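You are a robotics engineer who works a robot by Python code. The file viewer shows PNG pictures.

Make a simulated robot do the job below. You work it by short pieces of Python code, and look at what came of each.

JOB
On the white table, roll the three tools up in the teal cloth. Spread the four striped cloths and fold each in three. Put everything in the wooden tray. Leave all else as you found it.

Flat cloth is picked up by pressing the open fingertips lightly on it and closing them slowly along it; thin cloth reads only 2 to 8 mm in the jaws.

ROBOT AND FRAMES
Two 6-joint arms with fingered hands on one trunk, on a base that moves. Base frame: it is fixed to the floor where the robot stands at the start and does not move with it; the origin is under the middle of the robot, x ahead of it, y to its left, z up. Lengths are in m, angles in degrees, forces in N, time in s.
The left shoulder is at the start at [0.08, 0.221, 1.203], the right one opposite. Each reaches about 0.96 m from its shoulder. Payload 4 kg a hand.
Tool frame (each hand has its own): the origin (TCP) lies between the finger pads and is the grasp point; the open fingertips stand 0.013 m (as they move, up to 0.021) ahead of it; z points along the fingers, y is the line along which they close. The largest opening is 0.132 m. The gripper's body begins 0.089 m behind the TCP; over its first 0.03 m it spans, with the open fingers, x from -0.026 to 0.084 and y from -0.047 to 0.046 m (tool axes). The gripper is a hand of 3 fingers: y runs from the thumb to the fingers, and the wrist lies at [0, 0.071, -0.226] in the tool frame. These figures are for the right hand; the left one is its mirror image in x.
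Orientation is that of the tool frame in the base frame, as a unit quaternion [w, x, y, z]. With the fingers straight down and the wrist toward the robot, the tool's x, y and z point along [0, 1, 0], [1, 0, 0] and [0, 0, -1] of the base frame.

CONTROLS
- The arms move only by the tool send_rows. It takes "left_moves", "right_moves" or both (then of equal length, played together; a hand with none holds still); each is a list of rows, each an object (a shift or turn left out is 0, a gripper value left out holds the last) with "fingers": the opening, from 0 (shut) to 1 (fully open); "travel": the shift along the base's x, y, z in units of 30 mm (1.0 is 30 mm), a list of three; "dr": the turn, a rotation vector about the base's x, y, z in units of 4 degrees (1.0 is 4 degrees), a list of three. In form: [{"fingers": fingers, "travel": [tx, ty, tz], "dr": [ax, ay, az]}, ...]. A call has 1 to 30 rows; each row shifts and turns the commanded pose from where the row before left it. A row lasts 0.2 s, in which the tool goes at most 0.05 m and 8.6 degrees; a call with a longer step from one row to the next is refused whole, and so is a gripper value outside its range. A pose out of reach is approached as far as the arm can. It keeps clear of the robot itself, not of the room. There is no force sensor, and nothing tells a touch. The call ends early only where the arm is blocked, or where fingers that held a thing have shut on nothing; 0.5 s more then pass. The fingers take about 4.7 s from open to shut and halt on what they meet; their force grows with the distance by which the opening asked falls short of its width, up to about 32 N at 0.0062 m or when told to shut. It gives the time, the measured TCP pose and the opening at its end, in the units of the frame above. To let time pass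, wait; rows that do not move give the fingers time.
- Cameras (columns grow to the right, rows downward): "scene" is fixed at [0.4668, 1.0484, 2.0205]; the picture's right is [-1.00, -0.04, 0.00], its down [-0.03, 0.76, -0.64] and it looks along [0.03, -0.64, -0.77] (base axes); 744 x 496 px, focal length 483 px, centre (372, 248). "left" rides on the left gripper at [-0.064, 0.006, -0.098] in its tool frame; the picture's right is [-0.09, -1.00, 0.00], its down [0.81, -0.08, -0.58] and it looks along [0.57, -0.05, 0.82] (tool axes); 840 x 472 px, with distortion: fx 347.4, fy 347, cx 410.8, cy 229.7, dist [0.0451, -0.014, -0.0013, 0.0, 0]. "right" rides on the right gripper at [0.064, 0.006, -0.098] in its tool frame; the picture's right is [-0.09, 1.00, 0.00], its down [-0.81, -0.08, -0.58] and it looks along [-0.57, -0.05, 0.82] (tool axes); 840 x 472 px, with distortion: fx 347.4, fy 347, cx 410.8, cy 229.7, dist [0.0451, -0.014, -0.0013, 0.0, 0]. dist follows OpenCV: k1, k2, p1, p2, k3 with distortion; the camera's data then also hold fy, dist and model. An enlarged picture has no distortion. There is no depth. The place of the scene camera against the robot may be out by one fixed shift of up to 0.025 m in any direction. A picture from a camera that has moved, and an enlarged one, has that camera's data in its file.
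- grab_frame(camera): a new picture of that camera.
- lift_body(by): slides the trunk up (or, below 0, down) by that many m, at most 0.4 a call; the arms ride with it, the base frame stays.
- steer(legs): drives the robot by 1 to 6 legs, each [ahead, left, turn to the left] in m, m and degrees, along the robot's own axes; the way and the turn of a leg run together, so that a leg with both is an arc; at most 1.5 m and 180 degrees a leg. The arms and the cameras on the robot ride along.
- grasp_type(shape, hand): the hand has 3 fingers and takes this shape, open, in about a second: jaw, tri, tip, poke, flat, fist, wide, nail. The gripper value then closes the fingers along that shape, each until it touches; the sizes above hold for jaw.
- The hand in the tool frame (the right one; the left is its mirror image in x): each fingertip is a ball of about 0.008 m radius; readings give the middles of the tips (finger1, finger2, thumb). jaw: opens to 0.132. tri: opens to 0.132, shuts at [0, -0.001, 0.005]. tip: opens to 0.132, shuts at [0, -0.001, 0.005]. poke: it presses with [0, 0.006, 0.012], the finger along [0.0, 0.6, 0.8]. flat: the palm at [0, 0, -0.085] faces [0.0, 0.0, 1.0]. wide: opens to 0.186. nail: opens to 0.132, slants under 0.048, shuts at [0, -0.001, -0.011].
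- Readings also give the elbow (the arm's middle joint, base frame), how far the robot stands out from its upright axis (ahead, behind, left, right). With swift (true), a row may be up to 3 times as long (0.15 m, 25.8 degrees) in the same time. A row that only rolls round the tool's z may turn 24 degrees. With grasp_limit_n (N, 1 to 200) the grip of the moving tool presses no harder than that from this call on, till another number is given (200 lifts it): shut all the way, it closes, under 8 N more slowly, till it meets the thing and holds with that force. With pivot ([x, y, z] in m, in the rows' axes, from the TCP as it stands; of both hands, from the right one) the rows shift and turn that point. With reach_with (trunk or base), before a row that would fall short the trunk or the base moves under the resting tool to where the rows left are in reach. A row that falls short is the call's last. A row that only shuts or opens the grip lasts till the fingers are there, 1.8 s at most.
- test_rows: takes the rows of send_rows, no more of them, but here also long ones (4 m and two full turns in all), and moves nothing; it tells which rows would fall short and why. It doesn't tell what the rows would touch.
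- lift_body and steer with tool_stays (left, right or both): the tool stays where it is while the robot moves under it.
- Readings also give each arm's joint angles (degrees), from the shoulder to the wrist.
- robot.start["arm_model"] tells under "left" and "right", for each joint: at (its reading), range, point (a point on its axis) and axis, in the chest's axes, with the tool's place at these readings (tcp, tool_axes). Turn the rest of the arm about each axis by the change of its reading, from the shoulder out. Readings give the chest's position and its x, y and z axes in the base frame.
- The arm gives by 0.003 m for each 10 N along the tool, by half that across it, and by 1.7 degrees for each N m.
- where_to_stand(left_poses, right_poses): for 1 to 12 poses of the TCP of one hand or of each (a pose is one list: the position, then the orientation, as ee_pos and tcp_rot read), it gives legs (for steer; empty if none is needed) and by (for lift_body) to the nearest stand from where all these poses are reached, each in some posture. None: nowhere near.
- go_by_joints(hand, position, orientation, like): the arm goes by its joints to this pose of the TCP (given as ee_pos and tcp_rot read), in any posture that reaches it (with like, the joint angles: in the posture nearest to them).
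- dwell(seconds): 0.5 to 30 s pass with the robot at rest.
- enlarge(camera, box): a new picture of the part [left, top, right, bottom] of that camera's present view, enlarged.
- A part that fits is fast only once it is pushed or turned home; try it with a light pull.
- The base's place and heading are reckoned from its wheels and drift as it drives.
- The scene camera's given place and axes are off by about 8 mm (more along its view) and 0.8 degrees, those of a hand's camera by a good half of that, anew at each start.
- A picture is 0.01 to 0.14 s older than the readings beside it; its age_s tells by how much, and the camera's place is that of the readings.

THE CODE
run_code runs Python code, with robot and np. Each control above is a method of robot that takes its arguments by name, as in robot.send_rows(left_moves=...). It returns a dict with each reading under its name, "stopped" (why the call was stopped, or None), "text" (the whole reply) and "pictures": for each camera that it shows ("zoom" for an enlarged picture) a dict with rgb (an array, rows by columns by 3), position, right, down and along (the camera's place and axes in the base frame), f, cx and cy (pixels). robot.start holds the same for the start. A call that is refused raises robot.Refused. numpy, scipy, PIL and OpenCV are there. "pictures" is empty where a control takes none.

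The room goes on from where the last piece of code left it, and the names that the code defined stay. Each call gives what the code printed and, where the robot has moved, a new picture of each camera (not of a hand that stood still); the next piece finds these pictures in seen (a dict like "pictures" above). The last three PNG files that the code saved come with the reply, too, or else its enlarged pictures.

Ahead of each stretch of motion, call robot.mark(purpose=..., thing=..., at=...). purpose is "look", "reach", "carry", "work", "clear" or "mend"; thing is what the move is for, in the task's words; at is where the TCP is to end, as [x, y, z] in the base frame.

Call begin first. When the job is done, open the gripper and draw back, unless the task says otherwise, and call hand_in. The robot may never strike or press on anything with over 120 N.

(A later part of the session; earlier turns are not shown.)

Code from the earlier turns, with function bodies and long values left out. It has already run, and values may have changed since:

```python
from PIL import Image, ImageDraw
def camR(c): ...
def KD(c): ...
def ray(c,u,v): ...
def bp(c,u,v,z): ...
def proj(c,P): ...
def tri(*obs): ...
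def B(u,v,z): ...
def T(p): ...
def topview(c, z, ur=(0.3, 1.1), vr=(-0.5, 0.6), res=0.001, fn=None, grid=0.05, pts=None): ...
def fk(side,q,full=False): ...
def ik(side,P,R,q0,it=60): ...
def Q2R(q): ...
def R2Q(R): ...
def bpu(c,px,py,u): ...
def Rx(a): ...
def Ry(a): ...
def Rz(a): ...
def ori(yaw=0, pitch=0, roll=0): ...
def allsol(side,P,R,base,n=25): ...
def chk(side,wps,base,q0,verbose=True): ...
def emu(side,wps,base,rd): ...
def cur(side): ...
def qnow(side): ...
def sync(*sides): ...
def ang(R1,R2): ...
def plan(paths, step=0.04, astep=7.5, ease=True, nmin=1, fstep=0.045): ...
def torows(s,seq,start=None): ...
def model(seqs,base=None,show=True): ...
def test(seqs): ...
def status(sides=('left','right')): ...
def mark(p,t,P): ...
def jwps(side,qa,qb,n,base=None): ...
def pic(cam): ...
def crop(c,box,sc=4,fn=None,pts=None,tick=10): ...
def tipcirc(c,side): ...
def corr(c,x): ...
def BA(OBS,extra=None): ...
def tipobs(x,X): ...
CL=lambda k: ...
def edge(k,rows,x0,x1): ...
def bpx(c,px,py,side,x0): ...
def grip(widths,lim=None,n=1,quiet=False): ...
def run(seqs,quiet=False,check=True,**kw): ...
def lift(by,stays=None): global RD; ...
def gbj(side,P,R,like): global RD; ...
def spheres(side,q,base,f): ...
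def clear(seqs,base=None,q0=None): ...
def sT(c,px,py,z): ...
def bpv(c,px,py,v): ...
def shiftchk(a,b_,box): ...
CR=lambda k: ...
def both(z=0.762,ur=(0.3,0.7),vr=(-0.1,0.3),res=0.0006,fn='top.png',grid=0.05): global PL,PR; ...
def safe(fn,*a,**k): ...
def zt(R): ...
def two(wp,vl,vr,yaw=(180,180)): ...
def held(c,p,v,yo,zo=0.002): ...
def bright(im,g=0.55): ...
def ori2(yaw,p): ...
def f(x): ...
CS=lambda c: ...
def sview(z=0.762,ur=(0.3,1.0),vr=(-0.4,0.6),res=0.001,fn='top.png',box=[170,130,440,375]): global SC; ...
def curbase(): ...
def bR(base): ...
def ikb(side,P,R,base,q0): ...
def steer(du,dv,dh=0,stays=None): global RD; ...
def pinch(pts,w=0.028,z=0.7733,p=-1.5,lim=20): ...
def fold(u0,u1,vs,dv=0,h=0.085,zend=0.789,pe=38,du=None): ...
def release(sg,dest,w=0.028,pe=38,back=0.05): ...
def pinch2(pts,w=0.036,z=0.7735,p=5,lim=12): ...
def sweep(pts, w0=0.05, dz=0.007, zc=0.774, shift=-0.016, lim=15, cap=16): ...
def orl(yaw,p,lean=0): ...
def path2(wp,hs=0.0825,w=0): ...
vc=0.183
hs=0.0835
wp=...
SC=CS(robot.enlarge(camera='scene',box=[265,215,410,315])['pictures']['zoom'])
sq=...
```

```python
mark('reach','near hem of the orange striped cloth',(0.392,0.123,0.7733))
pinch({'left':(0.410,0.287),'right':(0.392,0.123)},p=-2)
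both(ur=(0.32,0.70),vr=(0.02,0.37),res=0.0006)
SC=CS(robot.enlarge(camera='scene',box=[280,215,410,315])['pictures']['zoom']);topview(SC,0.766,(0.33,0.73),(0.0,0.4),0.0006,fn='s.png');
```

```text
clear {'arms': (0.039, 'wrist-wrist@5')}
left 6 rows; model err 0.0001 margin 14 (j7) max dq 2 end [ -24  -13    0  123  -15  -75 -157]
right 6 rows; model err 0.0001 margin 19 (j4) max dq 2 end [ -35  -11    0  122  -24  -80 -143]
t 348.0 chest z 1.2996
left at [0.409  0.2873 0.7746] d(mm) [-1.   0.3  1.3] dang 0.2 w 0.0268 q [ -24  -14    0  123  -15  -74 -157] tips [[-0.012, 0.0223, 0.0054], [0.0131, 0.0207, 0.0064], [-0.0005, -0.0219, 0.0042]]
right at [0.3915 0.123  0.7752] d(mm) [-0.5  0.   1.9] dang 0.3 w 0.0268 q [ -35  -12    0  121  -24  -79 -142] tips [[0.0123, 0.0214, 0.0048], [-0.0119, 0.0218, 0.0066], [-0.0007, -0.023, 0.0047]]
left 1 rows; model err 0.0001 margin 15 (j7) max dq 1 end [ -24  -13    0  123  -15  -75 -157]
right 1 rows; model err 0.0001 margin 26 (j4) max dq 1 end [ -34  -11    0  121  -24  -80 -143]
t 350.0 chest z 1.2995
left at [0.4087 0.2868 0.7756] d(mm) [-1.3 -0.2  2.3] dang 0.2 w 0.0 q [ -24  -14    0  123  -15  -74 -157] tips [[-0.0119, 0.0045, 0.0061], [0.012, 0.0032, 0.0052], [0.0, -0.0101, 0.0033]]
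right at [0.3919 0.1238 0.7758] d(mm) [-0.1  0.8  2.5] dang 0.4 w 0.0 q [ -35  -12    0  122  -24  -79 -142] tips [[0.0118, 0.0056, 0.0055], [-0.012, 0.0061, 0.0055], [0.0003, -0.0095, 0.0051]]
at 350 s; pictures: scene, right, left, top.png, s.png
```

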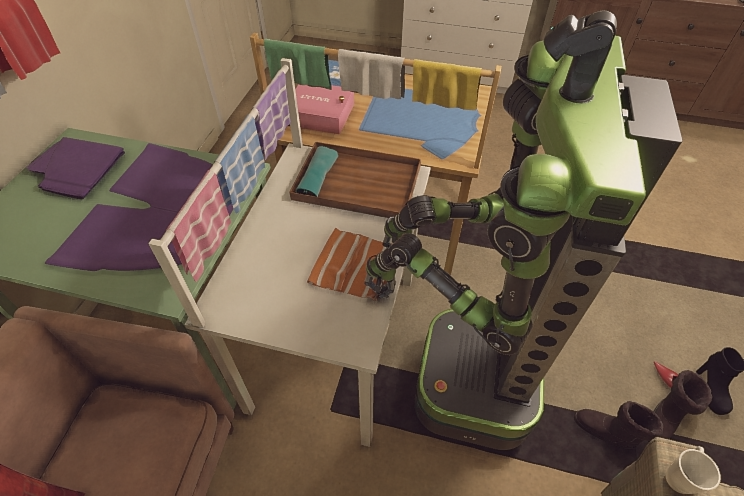

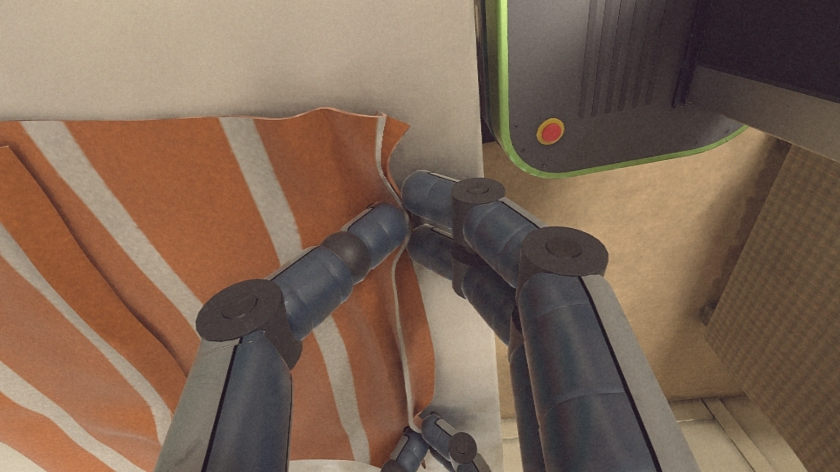

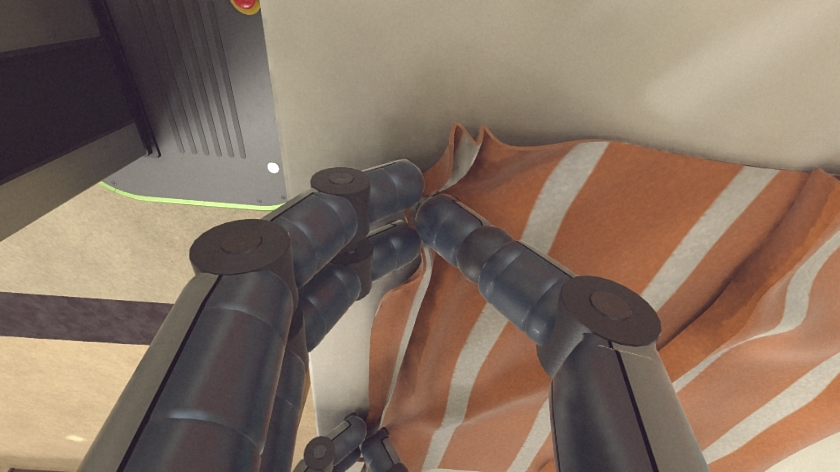

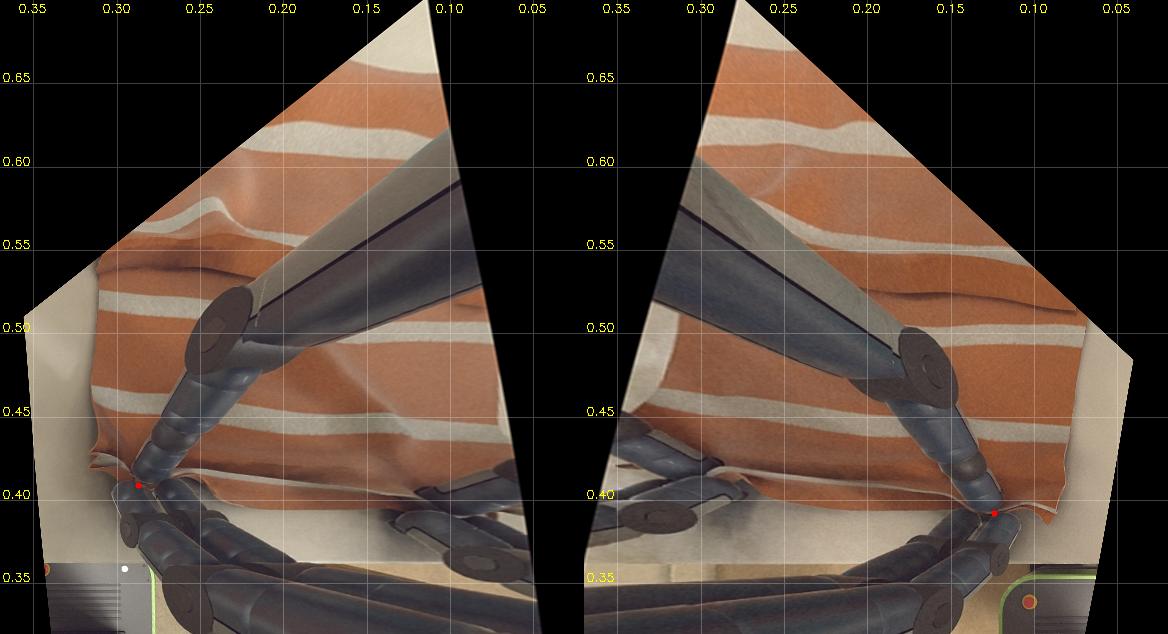

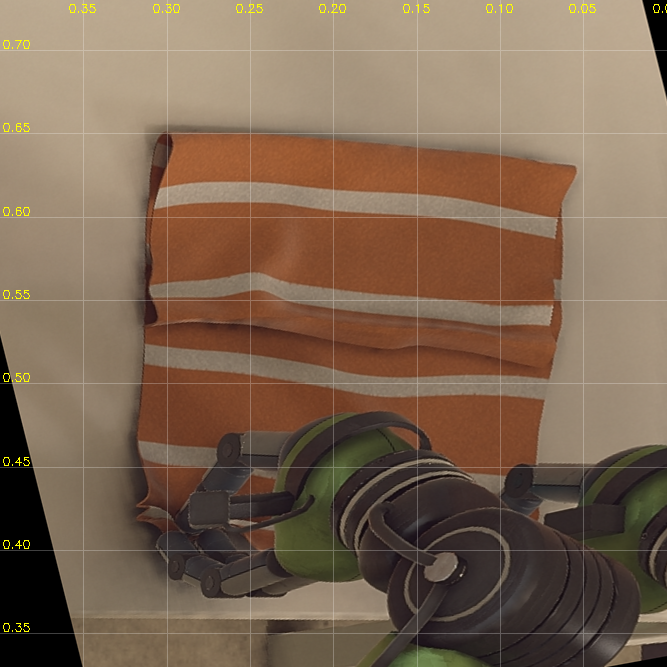

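```python
mark('work','orange striped cloth (fold the near third)',(0.606,0.107,0.793))
sq=fold(0.401,0.613,{'left':0.287,'right':0.123},-0.016,zend=0.793,du={'left':(0.009,0.007),'right':(-0.009,-0.007)})
clear(sq);safe(run,sq)
release(-1,{'left':((0.53,0.27,0.83),ori(180,0)),'right':((0.513,0.108,0.83),ori(175,0))},w=0.049)
both(ur=(0.42,0.72),vr=(0.02,0.37),res=0.0005)
SC=CS(robot.enlarge(camera='scene',box=[280,215,410,315])['pictures']['zoom']);topview(SC,0.766,(0.33,0.73),(0.0,0.4),0.0006,fn='s.png');
```

```text
clear {'table': (0.033, 'r.kt@16'), 'arms': (0.039, 'wrist-wrist@16')}
left 17 rows; model err 0.0001 margin 4 (j7) max dq 10 end [ -12   45    0   44    0  -87 -168]
right 17 rows; model err 0.0001 margin 9 (j6) max dq 9 end [ -14   43    0   48   -4  -90 -162]
t 354.1 chest z 1.2994
left at [0.6189 0.2702 0.7926] d(mm) [-1.1 -0.8 -0.4] dang 0.4 w 0.0 q [ -12   44    0   46    0  -88 -168] tips [[-0.012, 0.004, 0.0063], [0.012, 0.0032, 0.0052], [-0.0006, -0.008, 0.0031]]
right at [0.6057 0.108  0.793 ] d(mm) [-0.3  1.   0. ] dang 0.2 w 0.0 q [ -14   41    0   51   -4  -91 -162] tips [[0.0123, 0.0053, 0.005], [-0.0117, 0.0051, 0.0062], [-0.0003, -0.0059, 0.0032]]
clear {'table': (0.037, 'r.kt@0'), 'arms': (0.037, 'wrist-wrist@11')}
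left 12 rows; model err 0.0000 margin 4 (j7) max dq 11 end [ -20    6    0  113  -12  -81 -163]
right 12 rows; model err 0.0000 margin 10 (j7) max dq 11 end [ -23    5    0  114  -18  -83 -155]
t 358.2 chest z 1.2994
left at [0.5299 0.27   0.8299] d(mm) [-0.1 -0.  -0.1] dang 0.1 w 0.0488 q [ -20    6    0  112  -13  -80 -162] tips [[-0.0125, 0.0321, 0.0055], [0.0119, 0.0326, 0.0048], [0.0002, -0.0336, 0.0042]]
right at [0.5122 0.1082 0.8296] d(mm) [-0.8  0.2 -0.4] dang 0.4 w 0.0485 q [ -23    4    0  114  -18  -82 -155] tips [[0.0116, 0.0323, 0.0048], [-0.0117, 0.0323, 0.0049], [0.0005, -0.0329, 0.0042]]
at 358 s; pictures: scene, right, left, top.png, s.png
```

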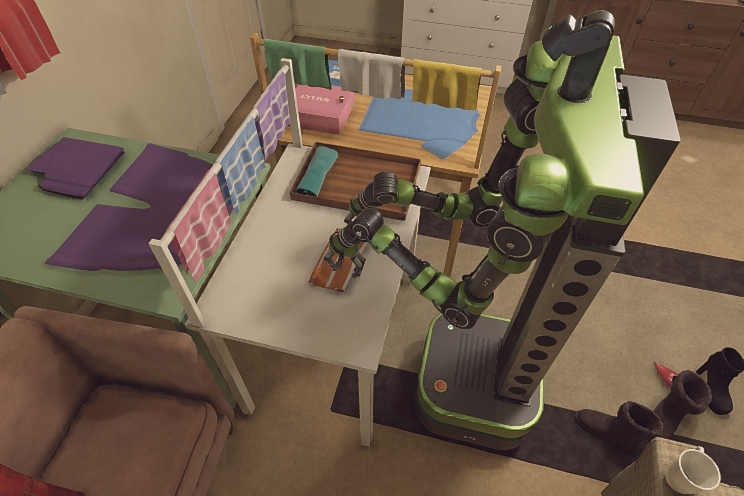

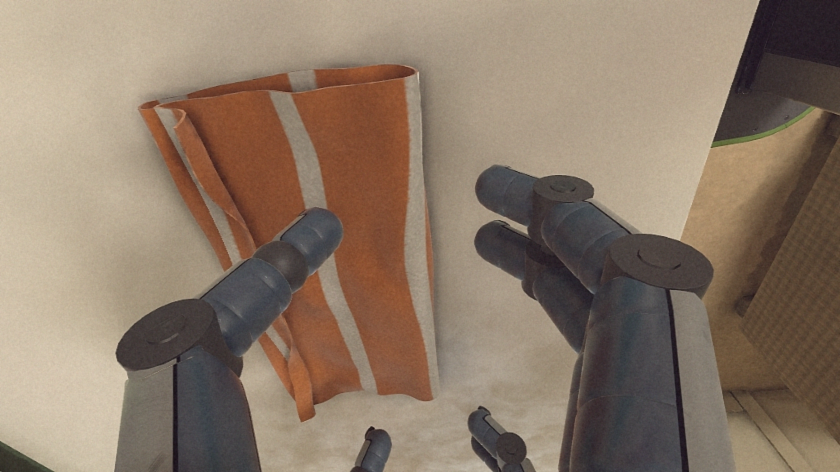

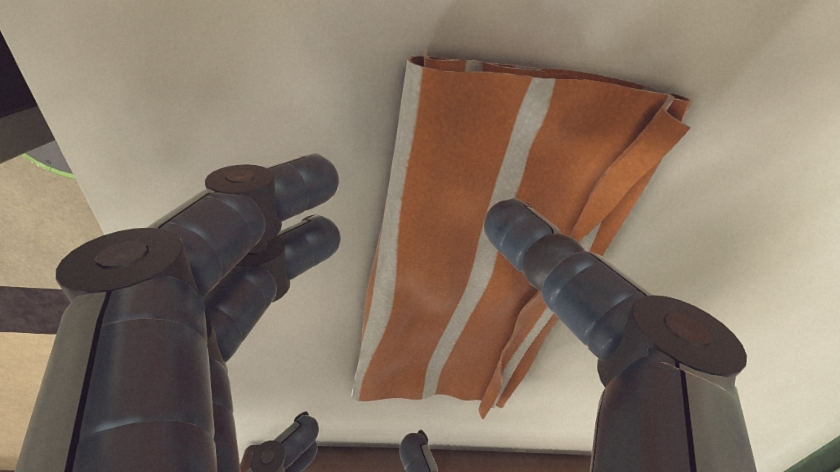

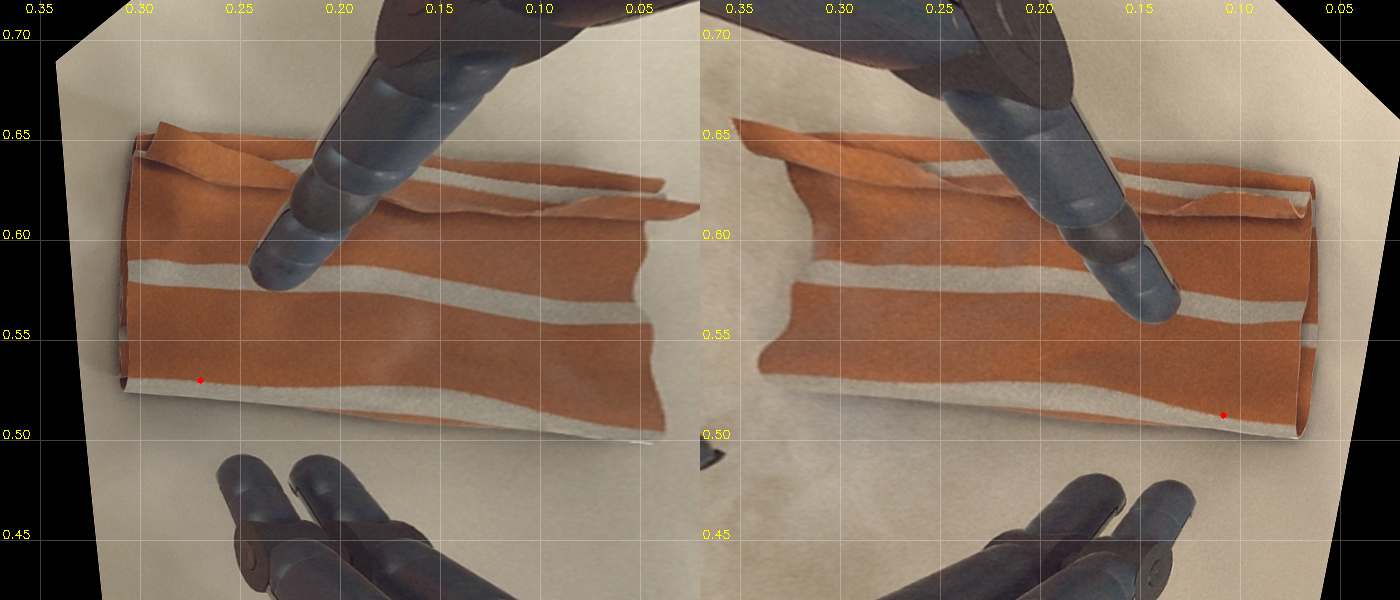

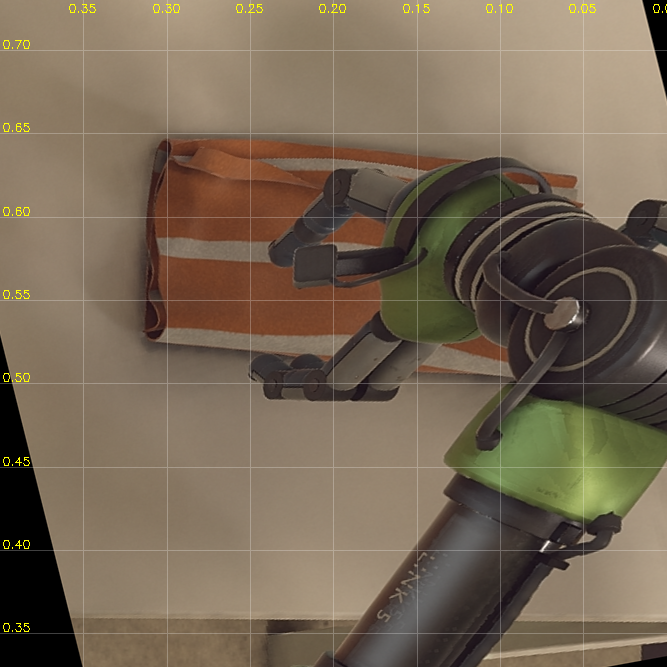

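```python
a=robot.enlarge(camera='right',box=[120,40,440,220])['pictures']['zoom'];Image.fromarray(a['rgb']).save('a.png')
b=robot.enlarge(camera='left',box=[390,30,710,210])['pictures']['zoom'];Image.fromarray(b['rgb']).save('b.png')
c=robot.enlarge(camera='scene',box=[300,255,365,300])['pictures']['zoom'];Image.fromarray(c['rgb']).save('c.png')
```

```text
at 358 s; pictures: a.png, b.png, c.png
```

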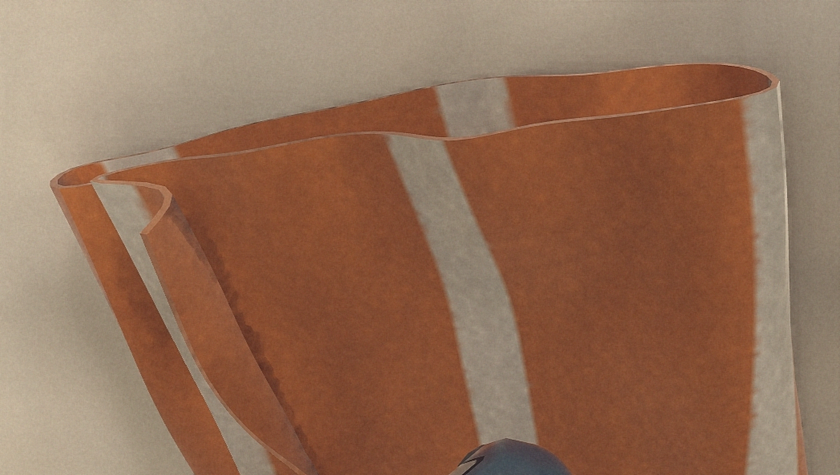

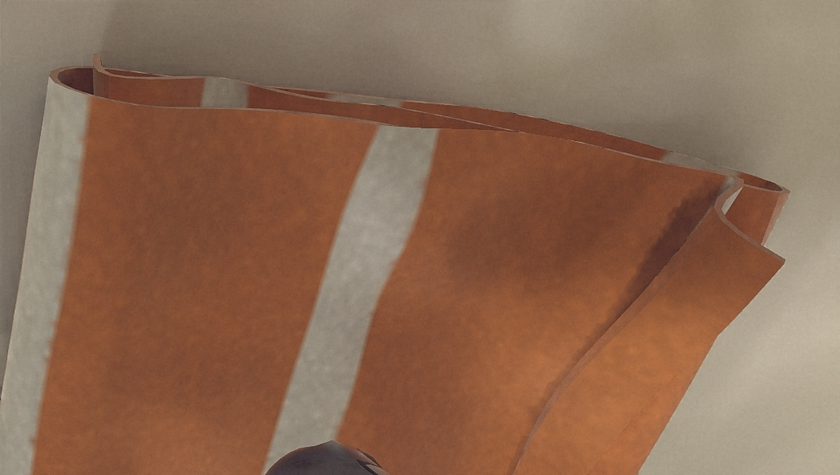

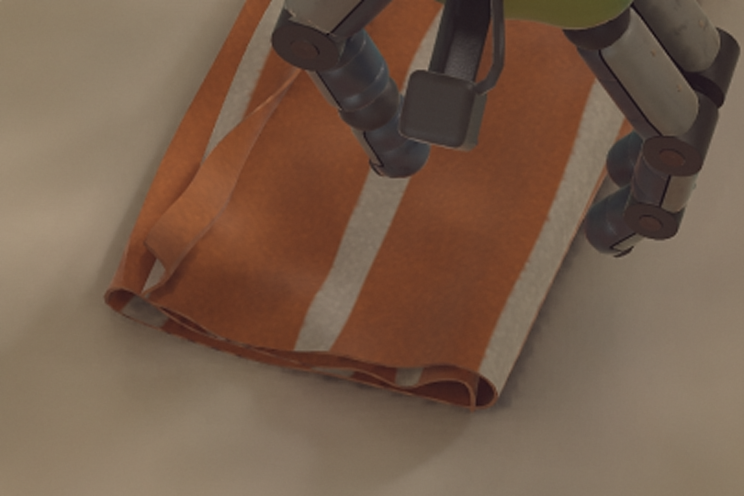

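```python
def tips2(th,fi,v,yaw):
    th=np.array(th);fi=np.array(fi);d=th-fi;p=np.degrees(np.arctan2(d[1],d[0]));m=(th+fi)/2-0.0045*np.array([np.sin(np.radians(p)),-np.cos(np.radians(p))])
    return ((m[0],v,m[1]),ori(yaw,p),max(np.linalg.norm(d)-0.017,0))
def hov(ut,v,yaw,z=0.771): return tips2((ut,z),(ut-0.066,z+0.002),v,yaw)
mark('reach','folded orange striped cloth (slide to the edge to grip it)',(0.515,0.108,0.776))
vs={'left':0.268,'right':0.108};ut={'left':0.565,'right':0.548};yw={'left':180,'right':178}
P={s:[hov(ut[s],vs[s],yw[s],0.789),hov(ut[s],vs[s],yw[s]),hov(ut[s]-0.008,vs[s],yw[s]),hov(0.485,vs[s],yw[s])] for s in vs}
sq=plan(P,step=[0.018,0.007,0.008,0.016]);clear(sq);safe(run,sq)
both(ur=(0.33,0.63),vr=(0.02,0.37),res=0.0005)
```

```text
clear {'arms': (0.037, 'wrist-wrist@0')}
left 12 rows; model err 0.0001 margin 9 (j7) max dq 3 end [ -24   -6    0  117  -15  -76 -157]
right 12 rows; model err 0.0001 margin 15 (j7) max dq 2 end [ -26   -5    0  116  -18  -77 -153]
t 361.2 chest z 1.2995
left at [0.4511 0.2683 0.7766] d(mm) [-1.1  0.3  0.1] dang 0.2 w 0.0488 q [ -24   -6    0  116  -15  -75 -157] tips [[-0.0125, 0.0321, 0.0055], [0.0119, 0.0326, 0.0048], [-0.0005, -0.0335, 0.0043]]
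right at [0.4522 0.108  0.7768] d(mm) [0.1 0.  0.3] dang 0.3 w 0.0491 q [ -26   -5    0  116  -18  -76 -152] tips [[0.0116, 0.0323, 0.0048], [-0.0117, 0.0323, 0.0049], [-0.0002, -0.0348, 0.0037]]
at 361 s; pictures: scene, right, left, top.png
```

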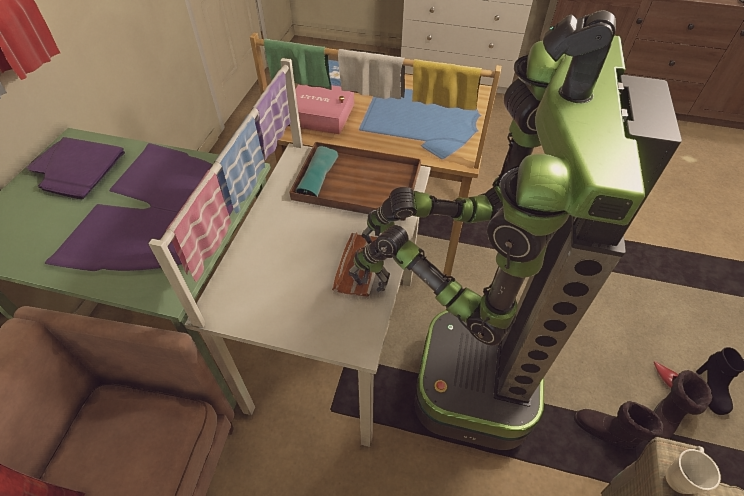

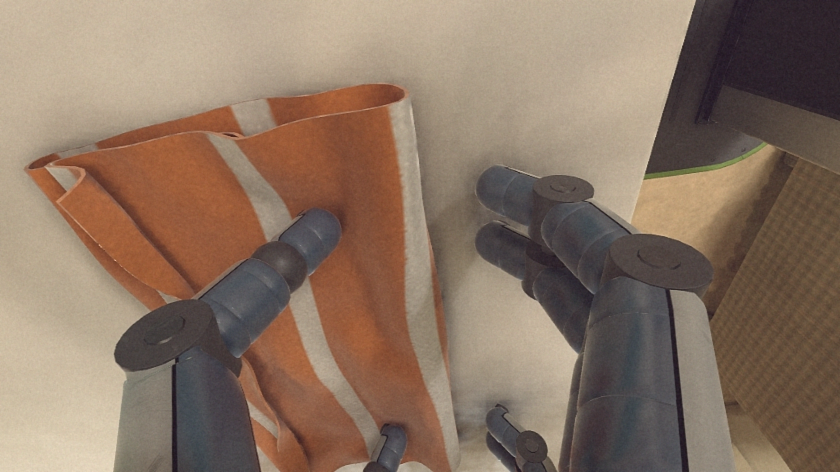

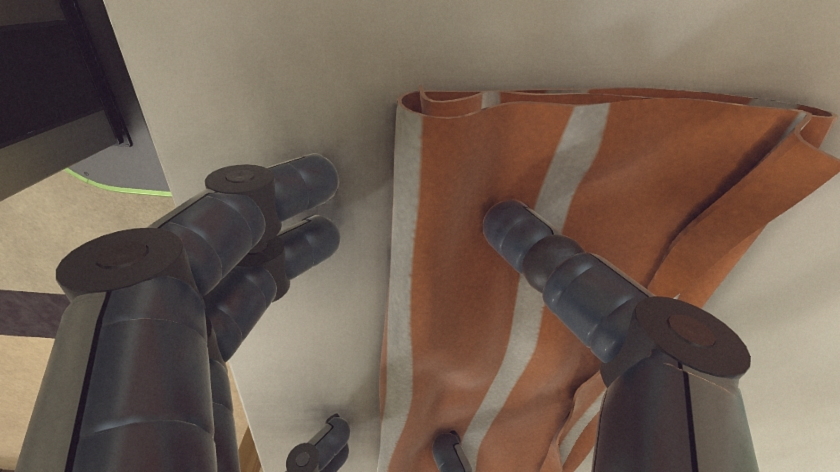

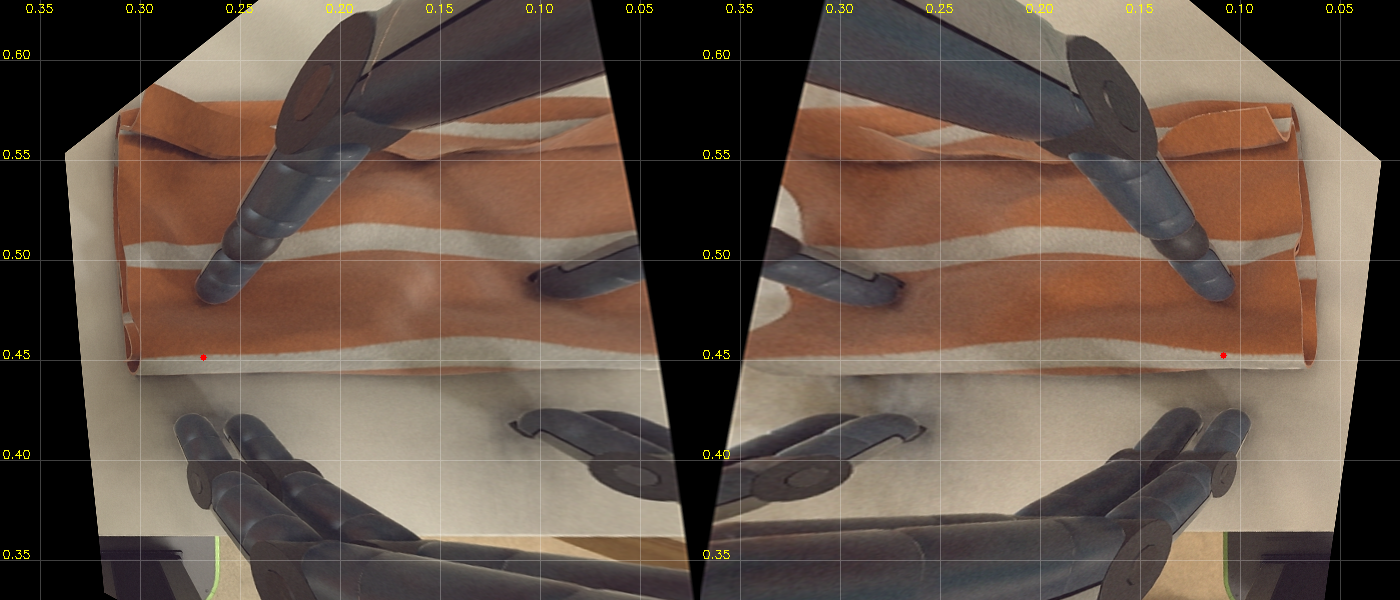

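```python
def edgegrip_path(e,vs,yw):
    return {s:[hov(e+0.05,vs[s],yw[s]),tips2((e+0.039,0.771),(e-0.025,0.762),vs[s],yw[s]),tips2((e+0.032,0.771),(e-0.028,0.7465),vs[s],yw[s]),
       tips2((e+0.020,0.771),(e-0.013,0.746),vs[s],yw[s]),tips2((e+0.009,0.771),(e-0.0125,0.750),vs[s],yw[s])] for s in vs}
e=0.3625
mark('reach','folded orange striped cloth (grip at the table edge)',(0.357,0.108,0.766))
sq=plan(edgegrip_path(e,vs,yw),step=[0.018,0.012,0.01,0.008,0.008],astep=6,fstep=0.036);clear(sq);safe(run,sq,grasp_limit_n=20)
c=robot.enlarge(camera='scene',box=[345,255,425,315])['pictures']['zoom'];Image.fromarray(c['rgb']).save('c.png')
```

```text
clear {'table': (0.049, 'r.k2@13'), 'arms': (0.037, 'wrist-wrist@9')}
left 17 rows; model err 0.0001 margin 16 (j7) max dq 9 end [-64 -35   0 116 -88 -63 -83]
right 17 rows; model err 0.0001 margin 20 (j7) max dq 9 end [-67 -33   0 115 -87 -68 -83]
t 365.3 chest z 1.2995
left at [0.3561 0.2679 0.765 ] d(mm) [-1.5 -0.1  1.3] dang 0.2 w 0.0134 q [-65 -35   0 116 -88 -64 -82] tips [[-0.0121, 0.0099, 0.0028], [0.0121, 0.0078, 0.0029], [-0.0001, -0.0089, 0.001]]
right at [0.3563 0.1089 0.7647] d(mm) [-1.3  0.9  1. ] dang 0.3 w 0.0127 q [-67 -33   0 114 -87 -68 -82] tips [[0.0121, 0.0106, 0.002], [-0.012, 0.0093, 0.0021], [-0.0004, -0.0092, 0.0004]]
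at 365 s; pictures: scene, right, left, c.png
```

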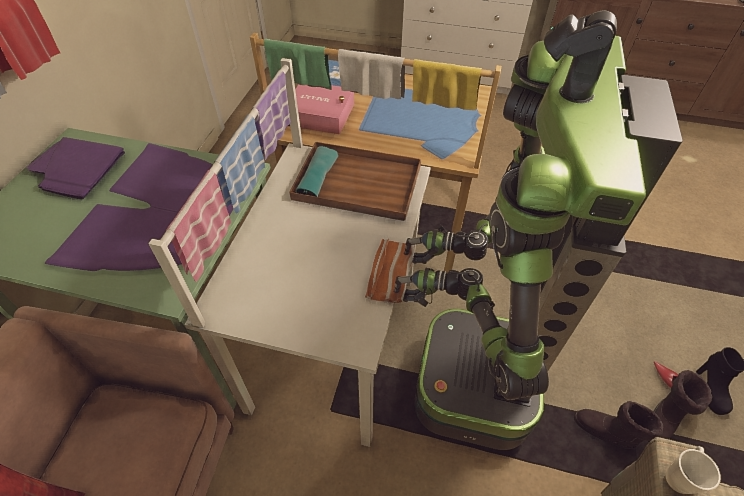

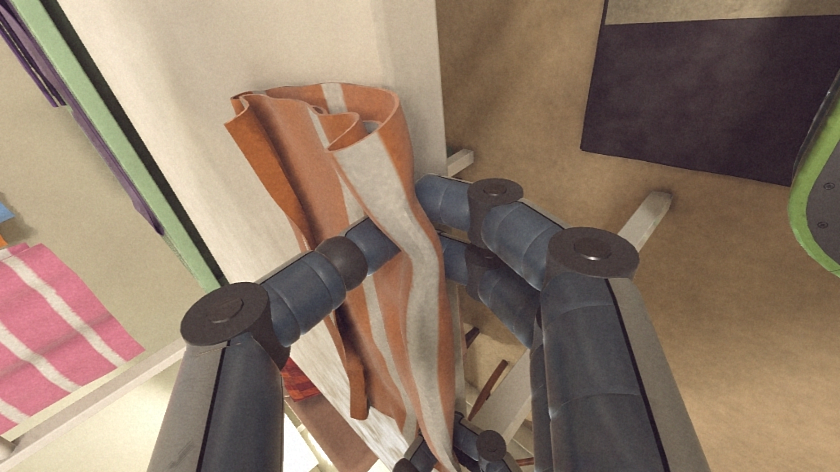

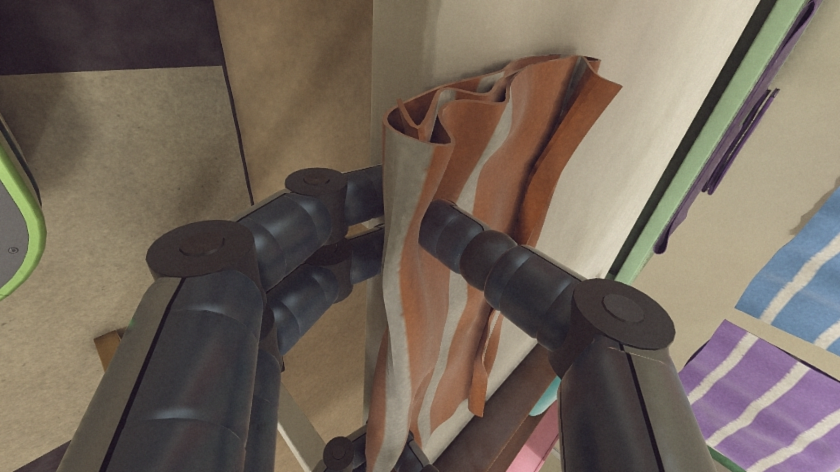

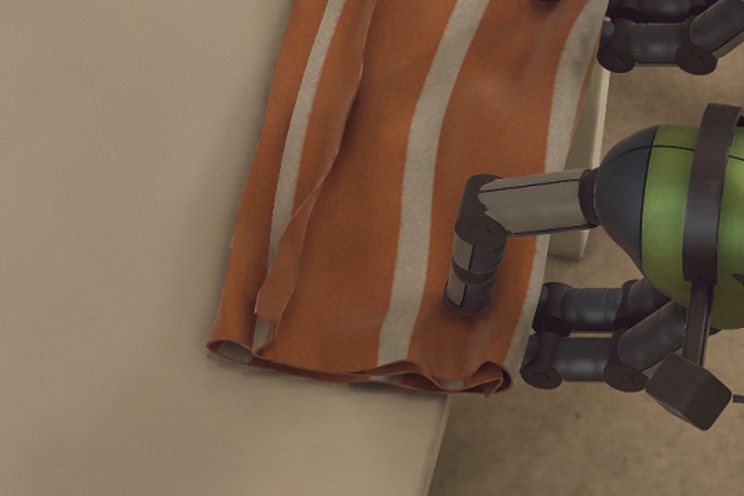

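```python
sq={s:[(np.array([e-0.006,vs[s],0.769]),ori(yw[s],44),0.0)] for s in vs}
safe(run,sq,quiet=True,grasp_limit_n=20);safe(grip,{'left':0,'right':0},20)
mark('carry','folded orange striped cloth',(0.42,0.108,0.94))
P={s:[((e-0.002,vs[s],0.80),ori(yw[s],42),0),((0.39,vs[s],0.875),ori(yw[s],36),0),((0.47,vs[s],0.935),orl({'left':180,'right':170}[s],28),0)] for s in vs}
sq=plan(P,step=[0.012,0.022,0.026],astep=5);clear(sq);safe(run,sq)
c=robot.enlarge(camera='scene',box=[310,190,420,300])['pictures']['zoom'];Image.fromarray(c['rgb']).save('c.png')
```

```text
left 1 rows; model err 0.0000 margin 30 (j4) max dq 2 end [-64 -35   0 117 -87 -63 -84]
right 1 rows; model err 0.0000 margin 31 (j4) max dq 1 end [-66 -33   0 116 -86 -67 -84]
t 367.3 chest z 1.2994
left at [0.3552 0.2686 0.7687] d(mm) [-1.3  0.6 -0.3] dang 0.3 w 0.0073 q [-65 -35   0 116 -88 -65 -83] tips [[-0.0121, 0.0088, 0.0048], [0.0125, 0.0092, 0.0042], [0.0005, -0.0088, 0.0029]]
right at [0.3552 0.1084 0.7688] d(mm) [-1.3  0.4 -0.2] dang 0.1 w 0.0059 q [-68 -33   0 116 -86 -68 -83] tips [[0.0121, 0.0081, 0.0043], [-0.0119, 0.0065, 0.0047], [-0.0003, -0.0085, 0.0023]]
clear {'arms': (0.028, 'wrist-wrist@11')}
left 12 rows; model err 0.0000 margin 6 (j4) max dq 9 end [ -31  -11    0  139  -32  -67 -154]
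right 12 rows; model err 0.0000 margin 8 (j4) max dq 7 end [ -36   -9    0  137  -41  -73 -141]
t 370.3 chest z 1.2994
left at [0.4685 0.2679 0.9347] d(mm) [-1.5 -0.1 -0.3] dang 0.3 w 0.0072 q [ -32  -12    0  139  -33  -66 -152] tips [[-0.0121, 0.0088, 0.0048], [0.0125, 0.0092, 0.0042], [0.0005, -0.0088, 0.0029]]
right at [0.4686 0.1083 0.9352] d(mm) [-1.4  0.3  0.2] dang 0.3 w 0.0059 q [ -37  -10    0  137  -42  -73 -140] tips [[0.0121, 0.0081, 0.0043], [-0.0119, 0.0065, 0.0047], [-0.0003, -0.0085, 0.0023]]
at 370 s; pictures: scene, right, left, c.png
```

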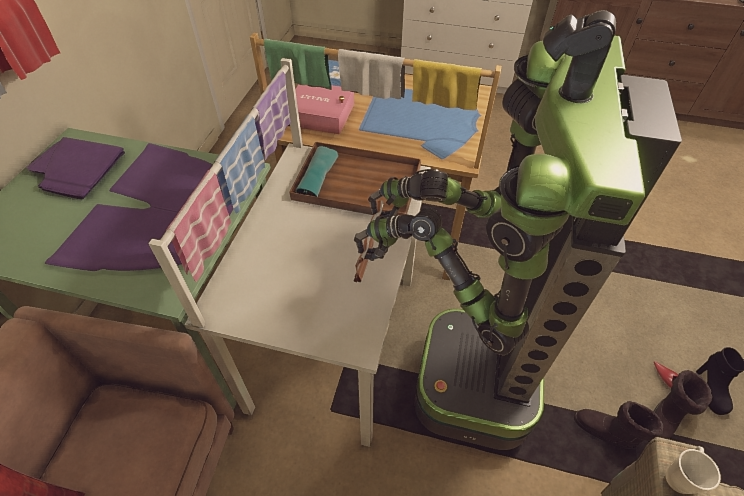

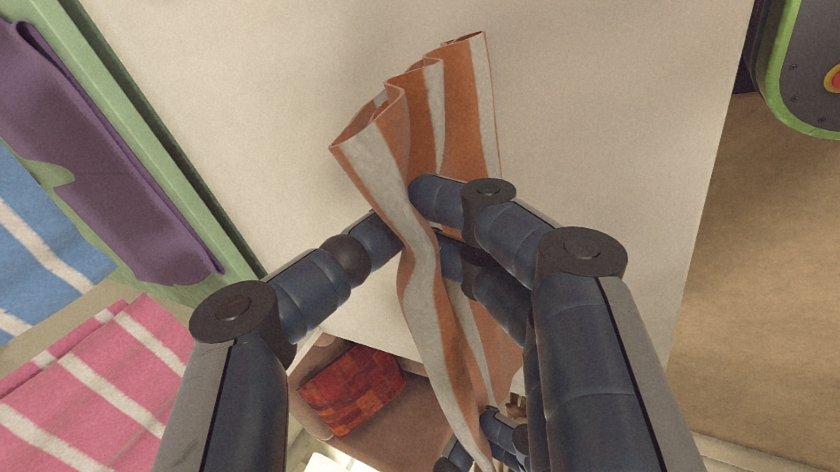

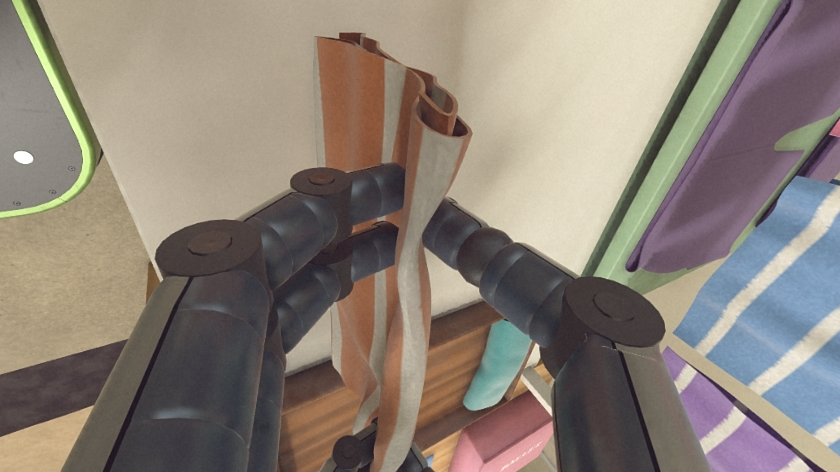

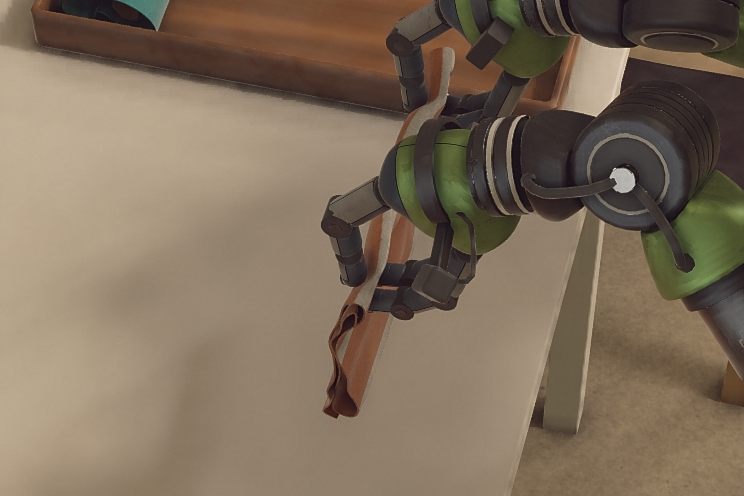

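```python
def path3(wp,hs=0.08,w=0):
    # (u,v,z,pitch,left yaw,right yaw,lean)
    return {'left':[((x[0],x[1]+hs,x[2]),orl(x[4],x[3],x[6]*0.8),x[7] if len(x)>7 else w) for x in wp],'right':[((x[0],x[1]-hs,x[2]),orl(x[5],x[3],x[6]),x[7] if len(x)>7 else w) for x in wp]}
base=(0.04,-0.018,0,1.30)
pp=path3([(0.50,-0.012,0.935,28,180,170,0),(0.60,-0.12,0.93,27,178,168,-4),(0.70,-0.1955,0.91,28,178,168,-8),(0.71,-0.1955,0.872,30,178,168,-8),(0.66,-0.1955,0.825,35,178,170,-7),(0.612,-0.1955,0.791,40,178,171,-6)])
for s in pp: print(s);chk(s,[x[:2] for x in pp[s]],base,qnow(s))
```

```text
left
   [0.5   0.068 0.935] [ -32  -12    0  140  -32  -67 -153] err 0.000 elb [0.08 0.22 0.92] wr [0.33 0.07 1.1 ]
   [ 0.6  -0.04  0.93] [ -36    8    0  118  -32  -66 -150] err 0.000 elb [0.19 0.15 0.93] wr [ 0.43 -0.02  1.1 ]
   [ 0.7   -0.116  0.91 ] [ -35   23    0   92  -33  -54 -143] err 0.000 elb [0.27 0.1  0.96] wr [ 0.53 -0.09  1.07]
   [ 0.71  -0.116  0.872] [ -35   22    0   87  -37  -47 -137] err 0.000 elb [0.26 0.1  0.96] wr [ 0.54 -0.09  1.03]
   [ 0.66  -0.116  0.825] [ -40   12    0   89  -52  -43 -123] err 0.000 elb [0.21 0.13 0.94] wr [ 0.47 -0.09  0.97]
   [ 0.612 -0.116  0.791] [ -45    6    0   89  -69  -43 -106] err 0.000 elb [0.17 0.15 0.93] wr [ 0.41 -0.09  0.92]
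right
   [ 0.5   -0.092  0.935] [ -37   -9    0  138  -42  -73 -141] err 0.000 elb [ 0.1  -0.25  0.92] wr [ 0.33 -0.08  1.1 ]
   [ 0.6  -0.2   0.93] [ -12   -1    0  128  -25  -65 -157] err 0.000 elb [ 0.15 -0.23  0.92] wr [ 0.44 -0.17  1.1 ]
   [ 0.7   -0.276  0.91 ] [  -1   10    0  110  -19  -54 -164] err 0.000 elb [ 0.22 -0.24  0.93] wr [ 0.54 -0.23  1.07]
   [ 0.71  -0.276  0.872] [  -1    8    0  105  -22  -45 -160] err 0.000 elb [ 0.21 -0.24  0.93] wr [ 0.54 -0.23  1.03]
   [ 0.66  -0.276  0.825] [  -1   -3    0  108  -24  -32 -156] err 0.000 elb [ 0.13 -0.24  0.92] wr [ 0.48 -0.24  0.97]
   [ 0.612 -0.276  0.791] [   0  -13    0  109  -33  -19 -145] err 0.000 elb [ 0.07 -0.24  0.92] wr [ 0.42 -0.24  0.92]
at 370 s; pictures: none, as the robot has not moved
```

```python
mark('carry','folded orange striped cloth to the wooden tray',(0.612,-0.2755,0.791))
steer(0.033,-0.199,-0.1)
sq=plan(path3([(0.60,-0.12,0.935,27,178,168,-4),(0.70,-0.1955,0.905,28,178,168,-8)]),step=0.035,astep=5);clear(sq);safe(run,sq)
both(z=0.769,ur=(0.45,0.86),vr=(-0.38,0.0),res=0.0006)
c=robot.enlarge(camera='scene',box=[280,120,400,230])['pictures']['zoom'];Image.fromarray(c['rgb']).save('c.png')
```

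```text
steer None [ 0.041 -0.018  0.069  1.299] 372.5
clear {'wrail': (0.018, 'r.cam@8'), 'arms': (0.022, 'wrist-wrist@8')}
left 9 rows; model err 0.0000 margin 10 (j4) max dq 8 end [ -35   23    0   92  -33  -54 -142]
right 9 rows; model err 0.0000 margin 8 (j7) max dq 6 end [  -1   10    0  110  -19  -53 -164]
t 375.8 chest z 1.2994
left at [ 0.6991 -0.1142  0.9049] d(mm) [-0.9  1.3 -0.1] dang 0.3 w 0.0072 q [ -35   22    0   92  -34  -53 -142] tips [[-0.0121, 0.0088, 0.0048], [0.0125, 0.0092, 0.0042], [0.0005, -0.0088, 0.0029]]
right at [ 0.6994 -0.2745  0.9059] d(mm) [-0.6  1.   0.9] dang 0.1 w 0.0059 q [  -1    9    0  111  -19  -53 -164] tips [[0.0121, 0.0081, 0.0043], [-0.0128, 0.008, 0.0041], [-0.0003, -0.0085, 0.0023]]
at 376 s; pictures: scene, right, left, top.png, c.png
```

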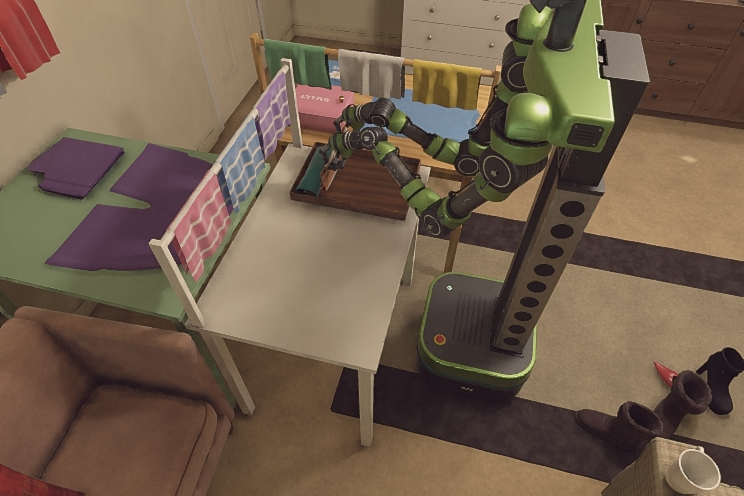

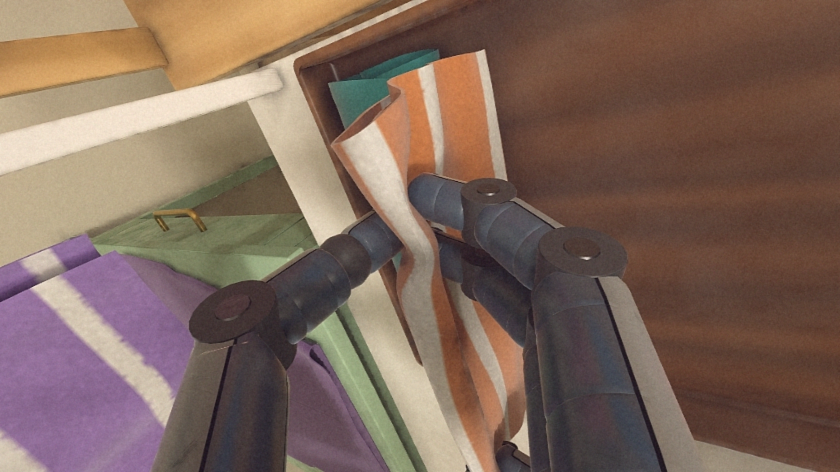

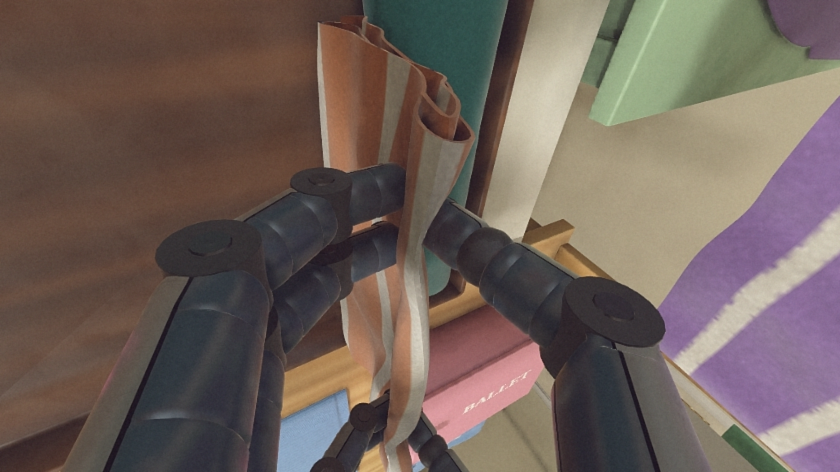

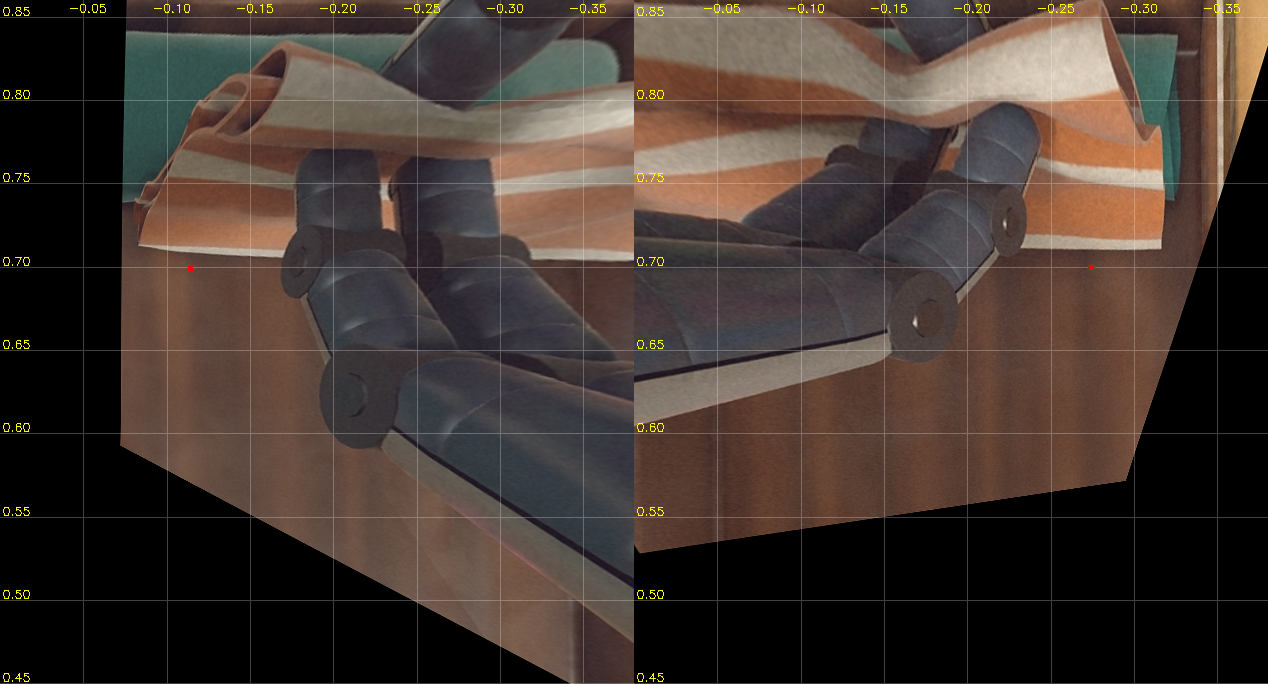

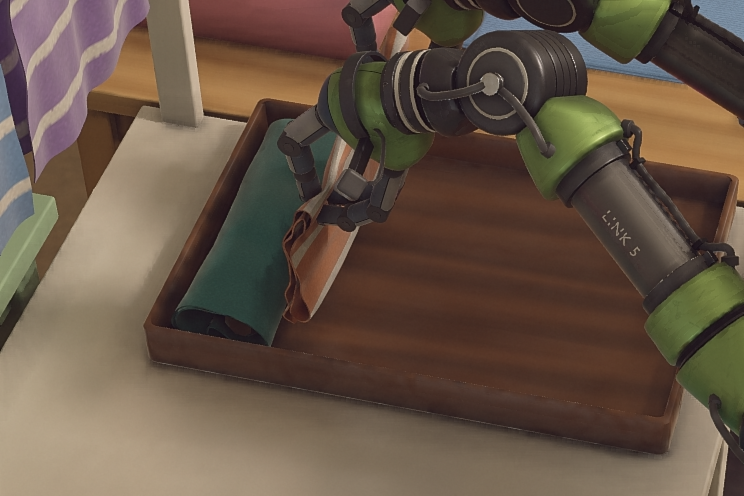

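```python
wp=[(0.716,-0.1955,0.879,29,178,168,-8),(0.70,-0.1955,0.858,31,178,168,-8),(0.657,-0.1955,0.82,35,178,170,-7),(0.616,-0.1955,0.791,40,178,171,-6)]
sq=plan(path3(wp),step=[0.015,0.013,0.016,0.013],astep=5);clear(sq);safe(run,sq)
c=robot.enlarge(camera='scene',box=[290,140,400,225])['pictures']['zoom'];Image.fromarray(c['rgb']).save('c.png')
```

```text
clear {'table': (0.031, 'l.k2@12'), 'trayL': (0.038, 'l.k2@11'), 'trayR': (0.045, 'r.cam@12'), 'wrail': (0.022, 'r.cam@0'), 'arms': (0.022, 'wrist-wrist@4')}
left 13 rows; model err 0.0000 margin 30 (j7) max dq 4 end [ -45    6    0   89  -69  -42 -107]
right 13 rows; model err 0.0000 margin 9 (j7) max dq 3 end [   0  -13    0  109  -33  -19 -146]
t 379.0 chest z 1.2994
left at [ 0.6151 -0.1147  0.7912] d(mm) [-0.9  0.8  0.2] dang 0.2 w 0.0072 q [ -45    6    0   89  -70  -42 -106] tips [[-0.0121, 0.0088, 0.0048], [0.0125, 0.0092, 0.0042], [0.0005, -0.0088, 0.0029]]
right at [ 0.6146 -0.275   0.7918] d(mm) [-1.4  0.5  0.8] dang 0.3 w 0.0059 q [   1  -13    0  108  -34  -18 -145] tips [[0.0121, 0.0081, 0.0043], [-0.0128, 0.008, 0.0041], [-0.0003, -0.0085, 0.0023]]
at 379 s; pictures: scene, right, left, c.png
```

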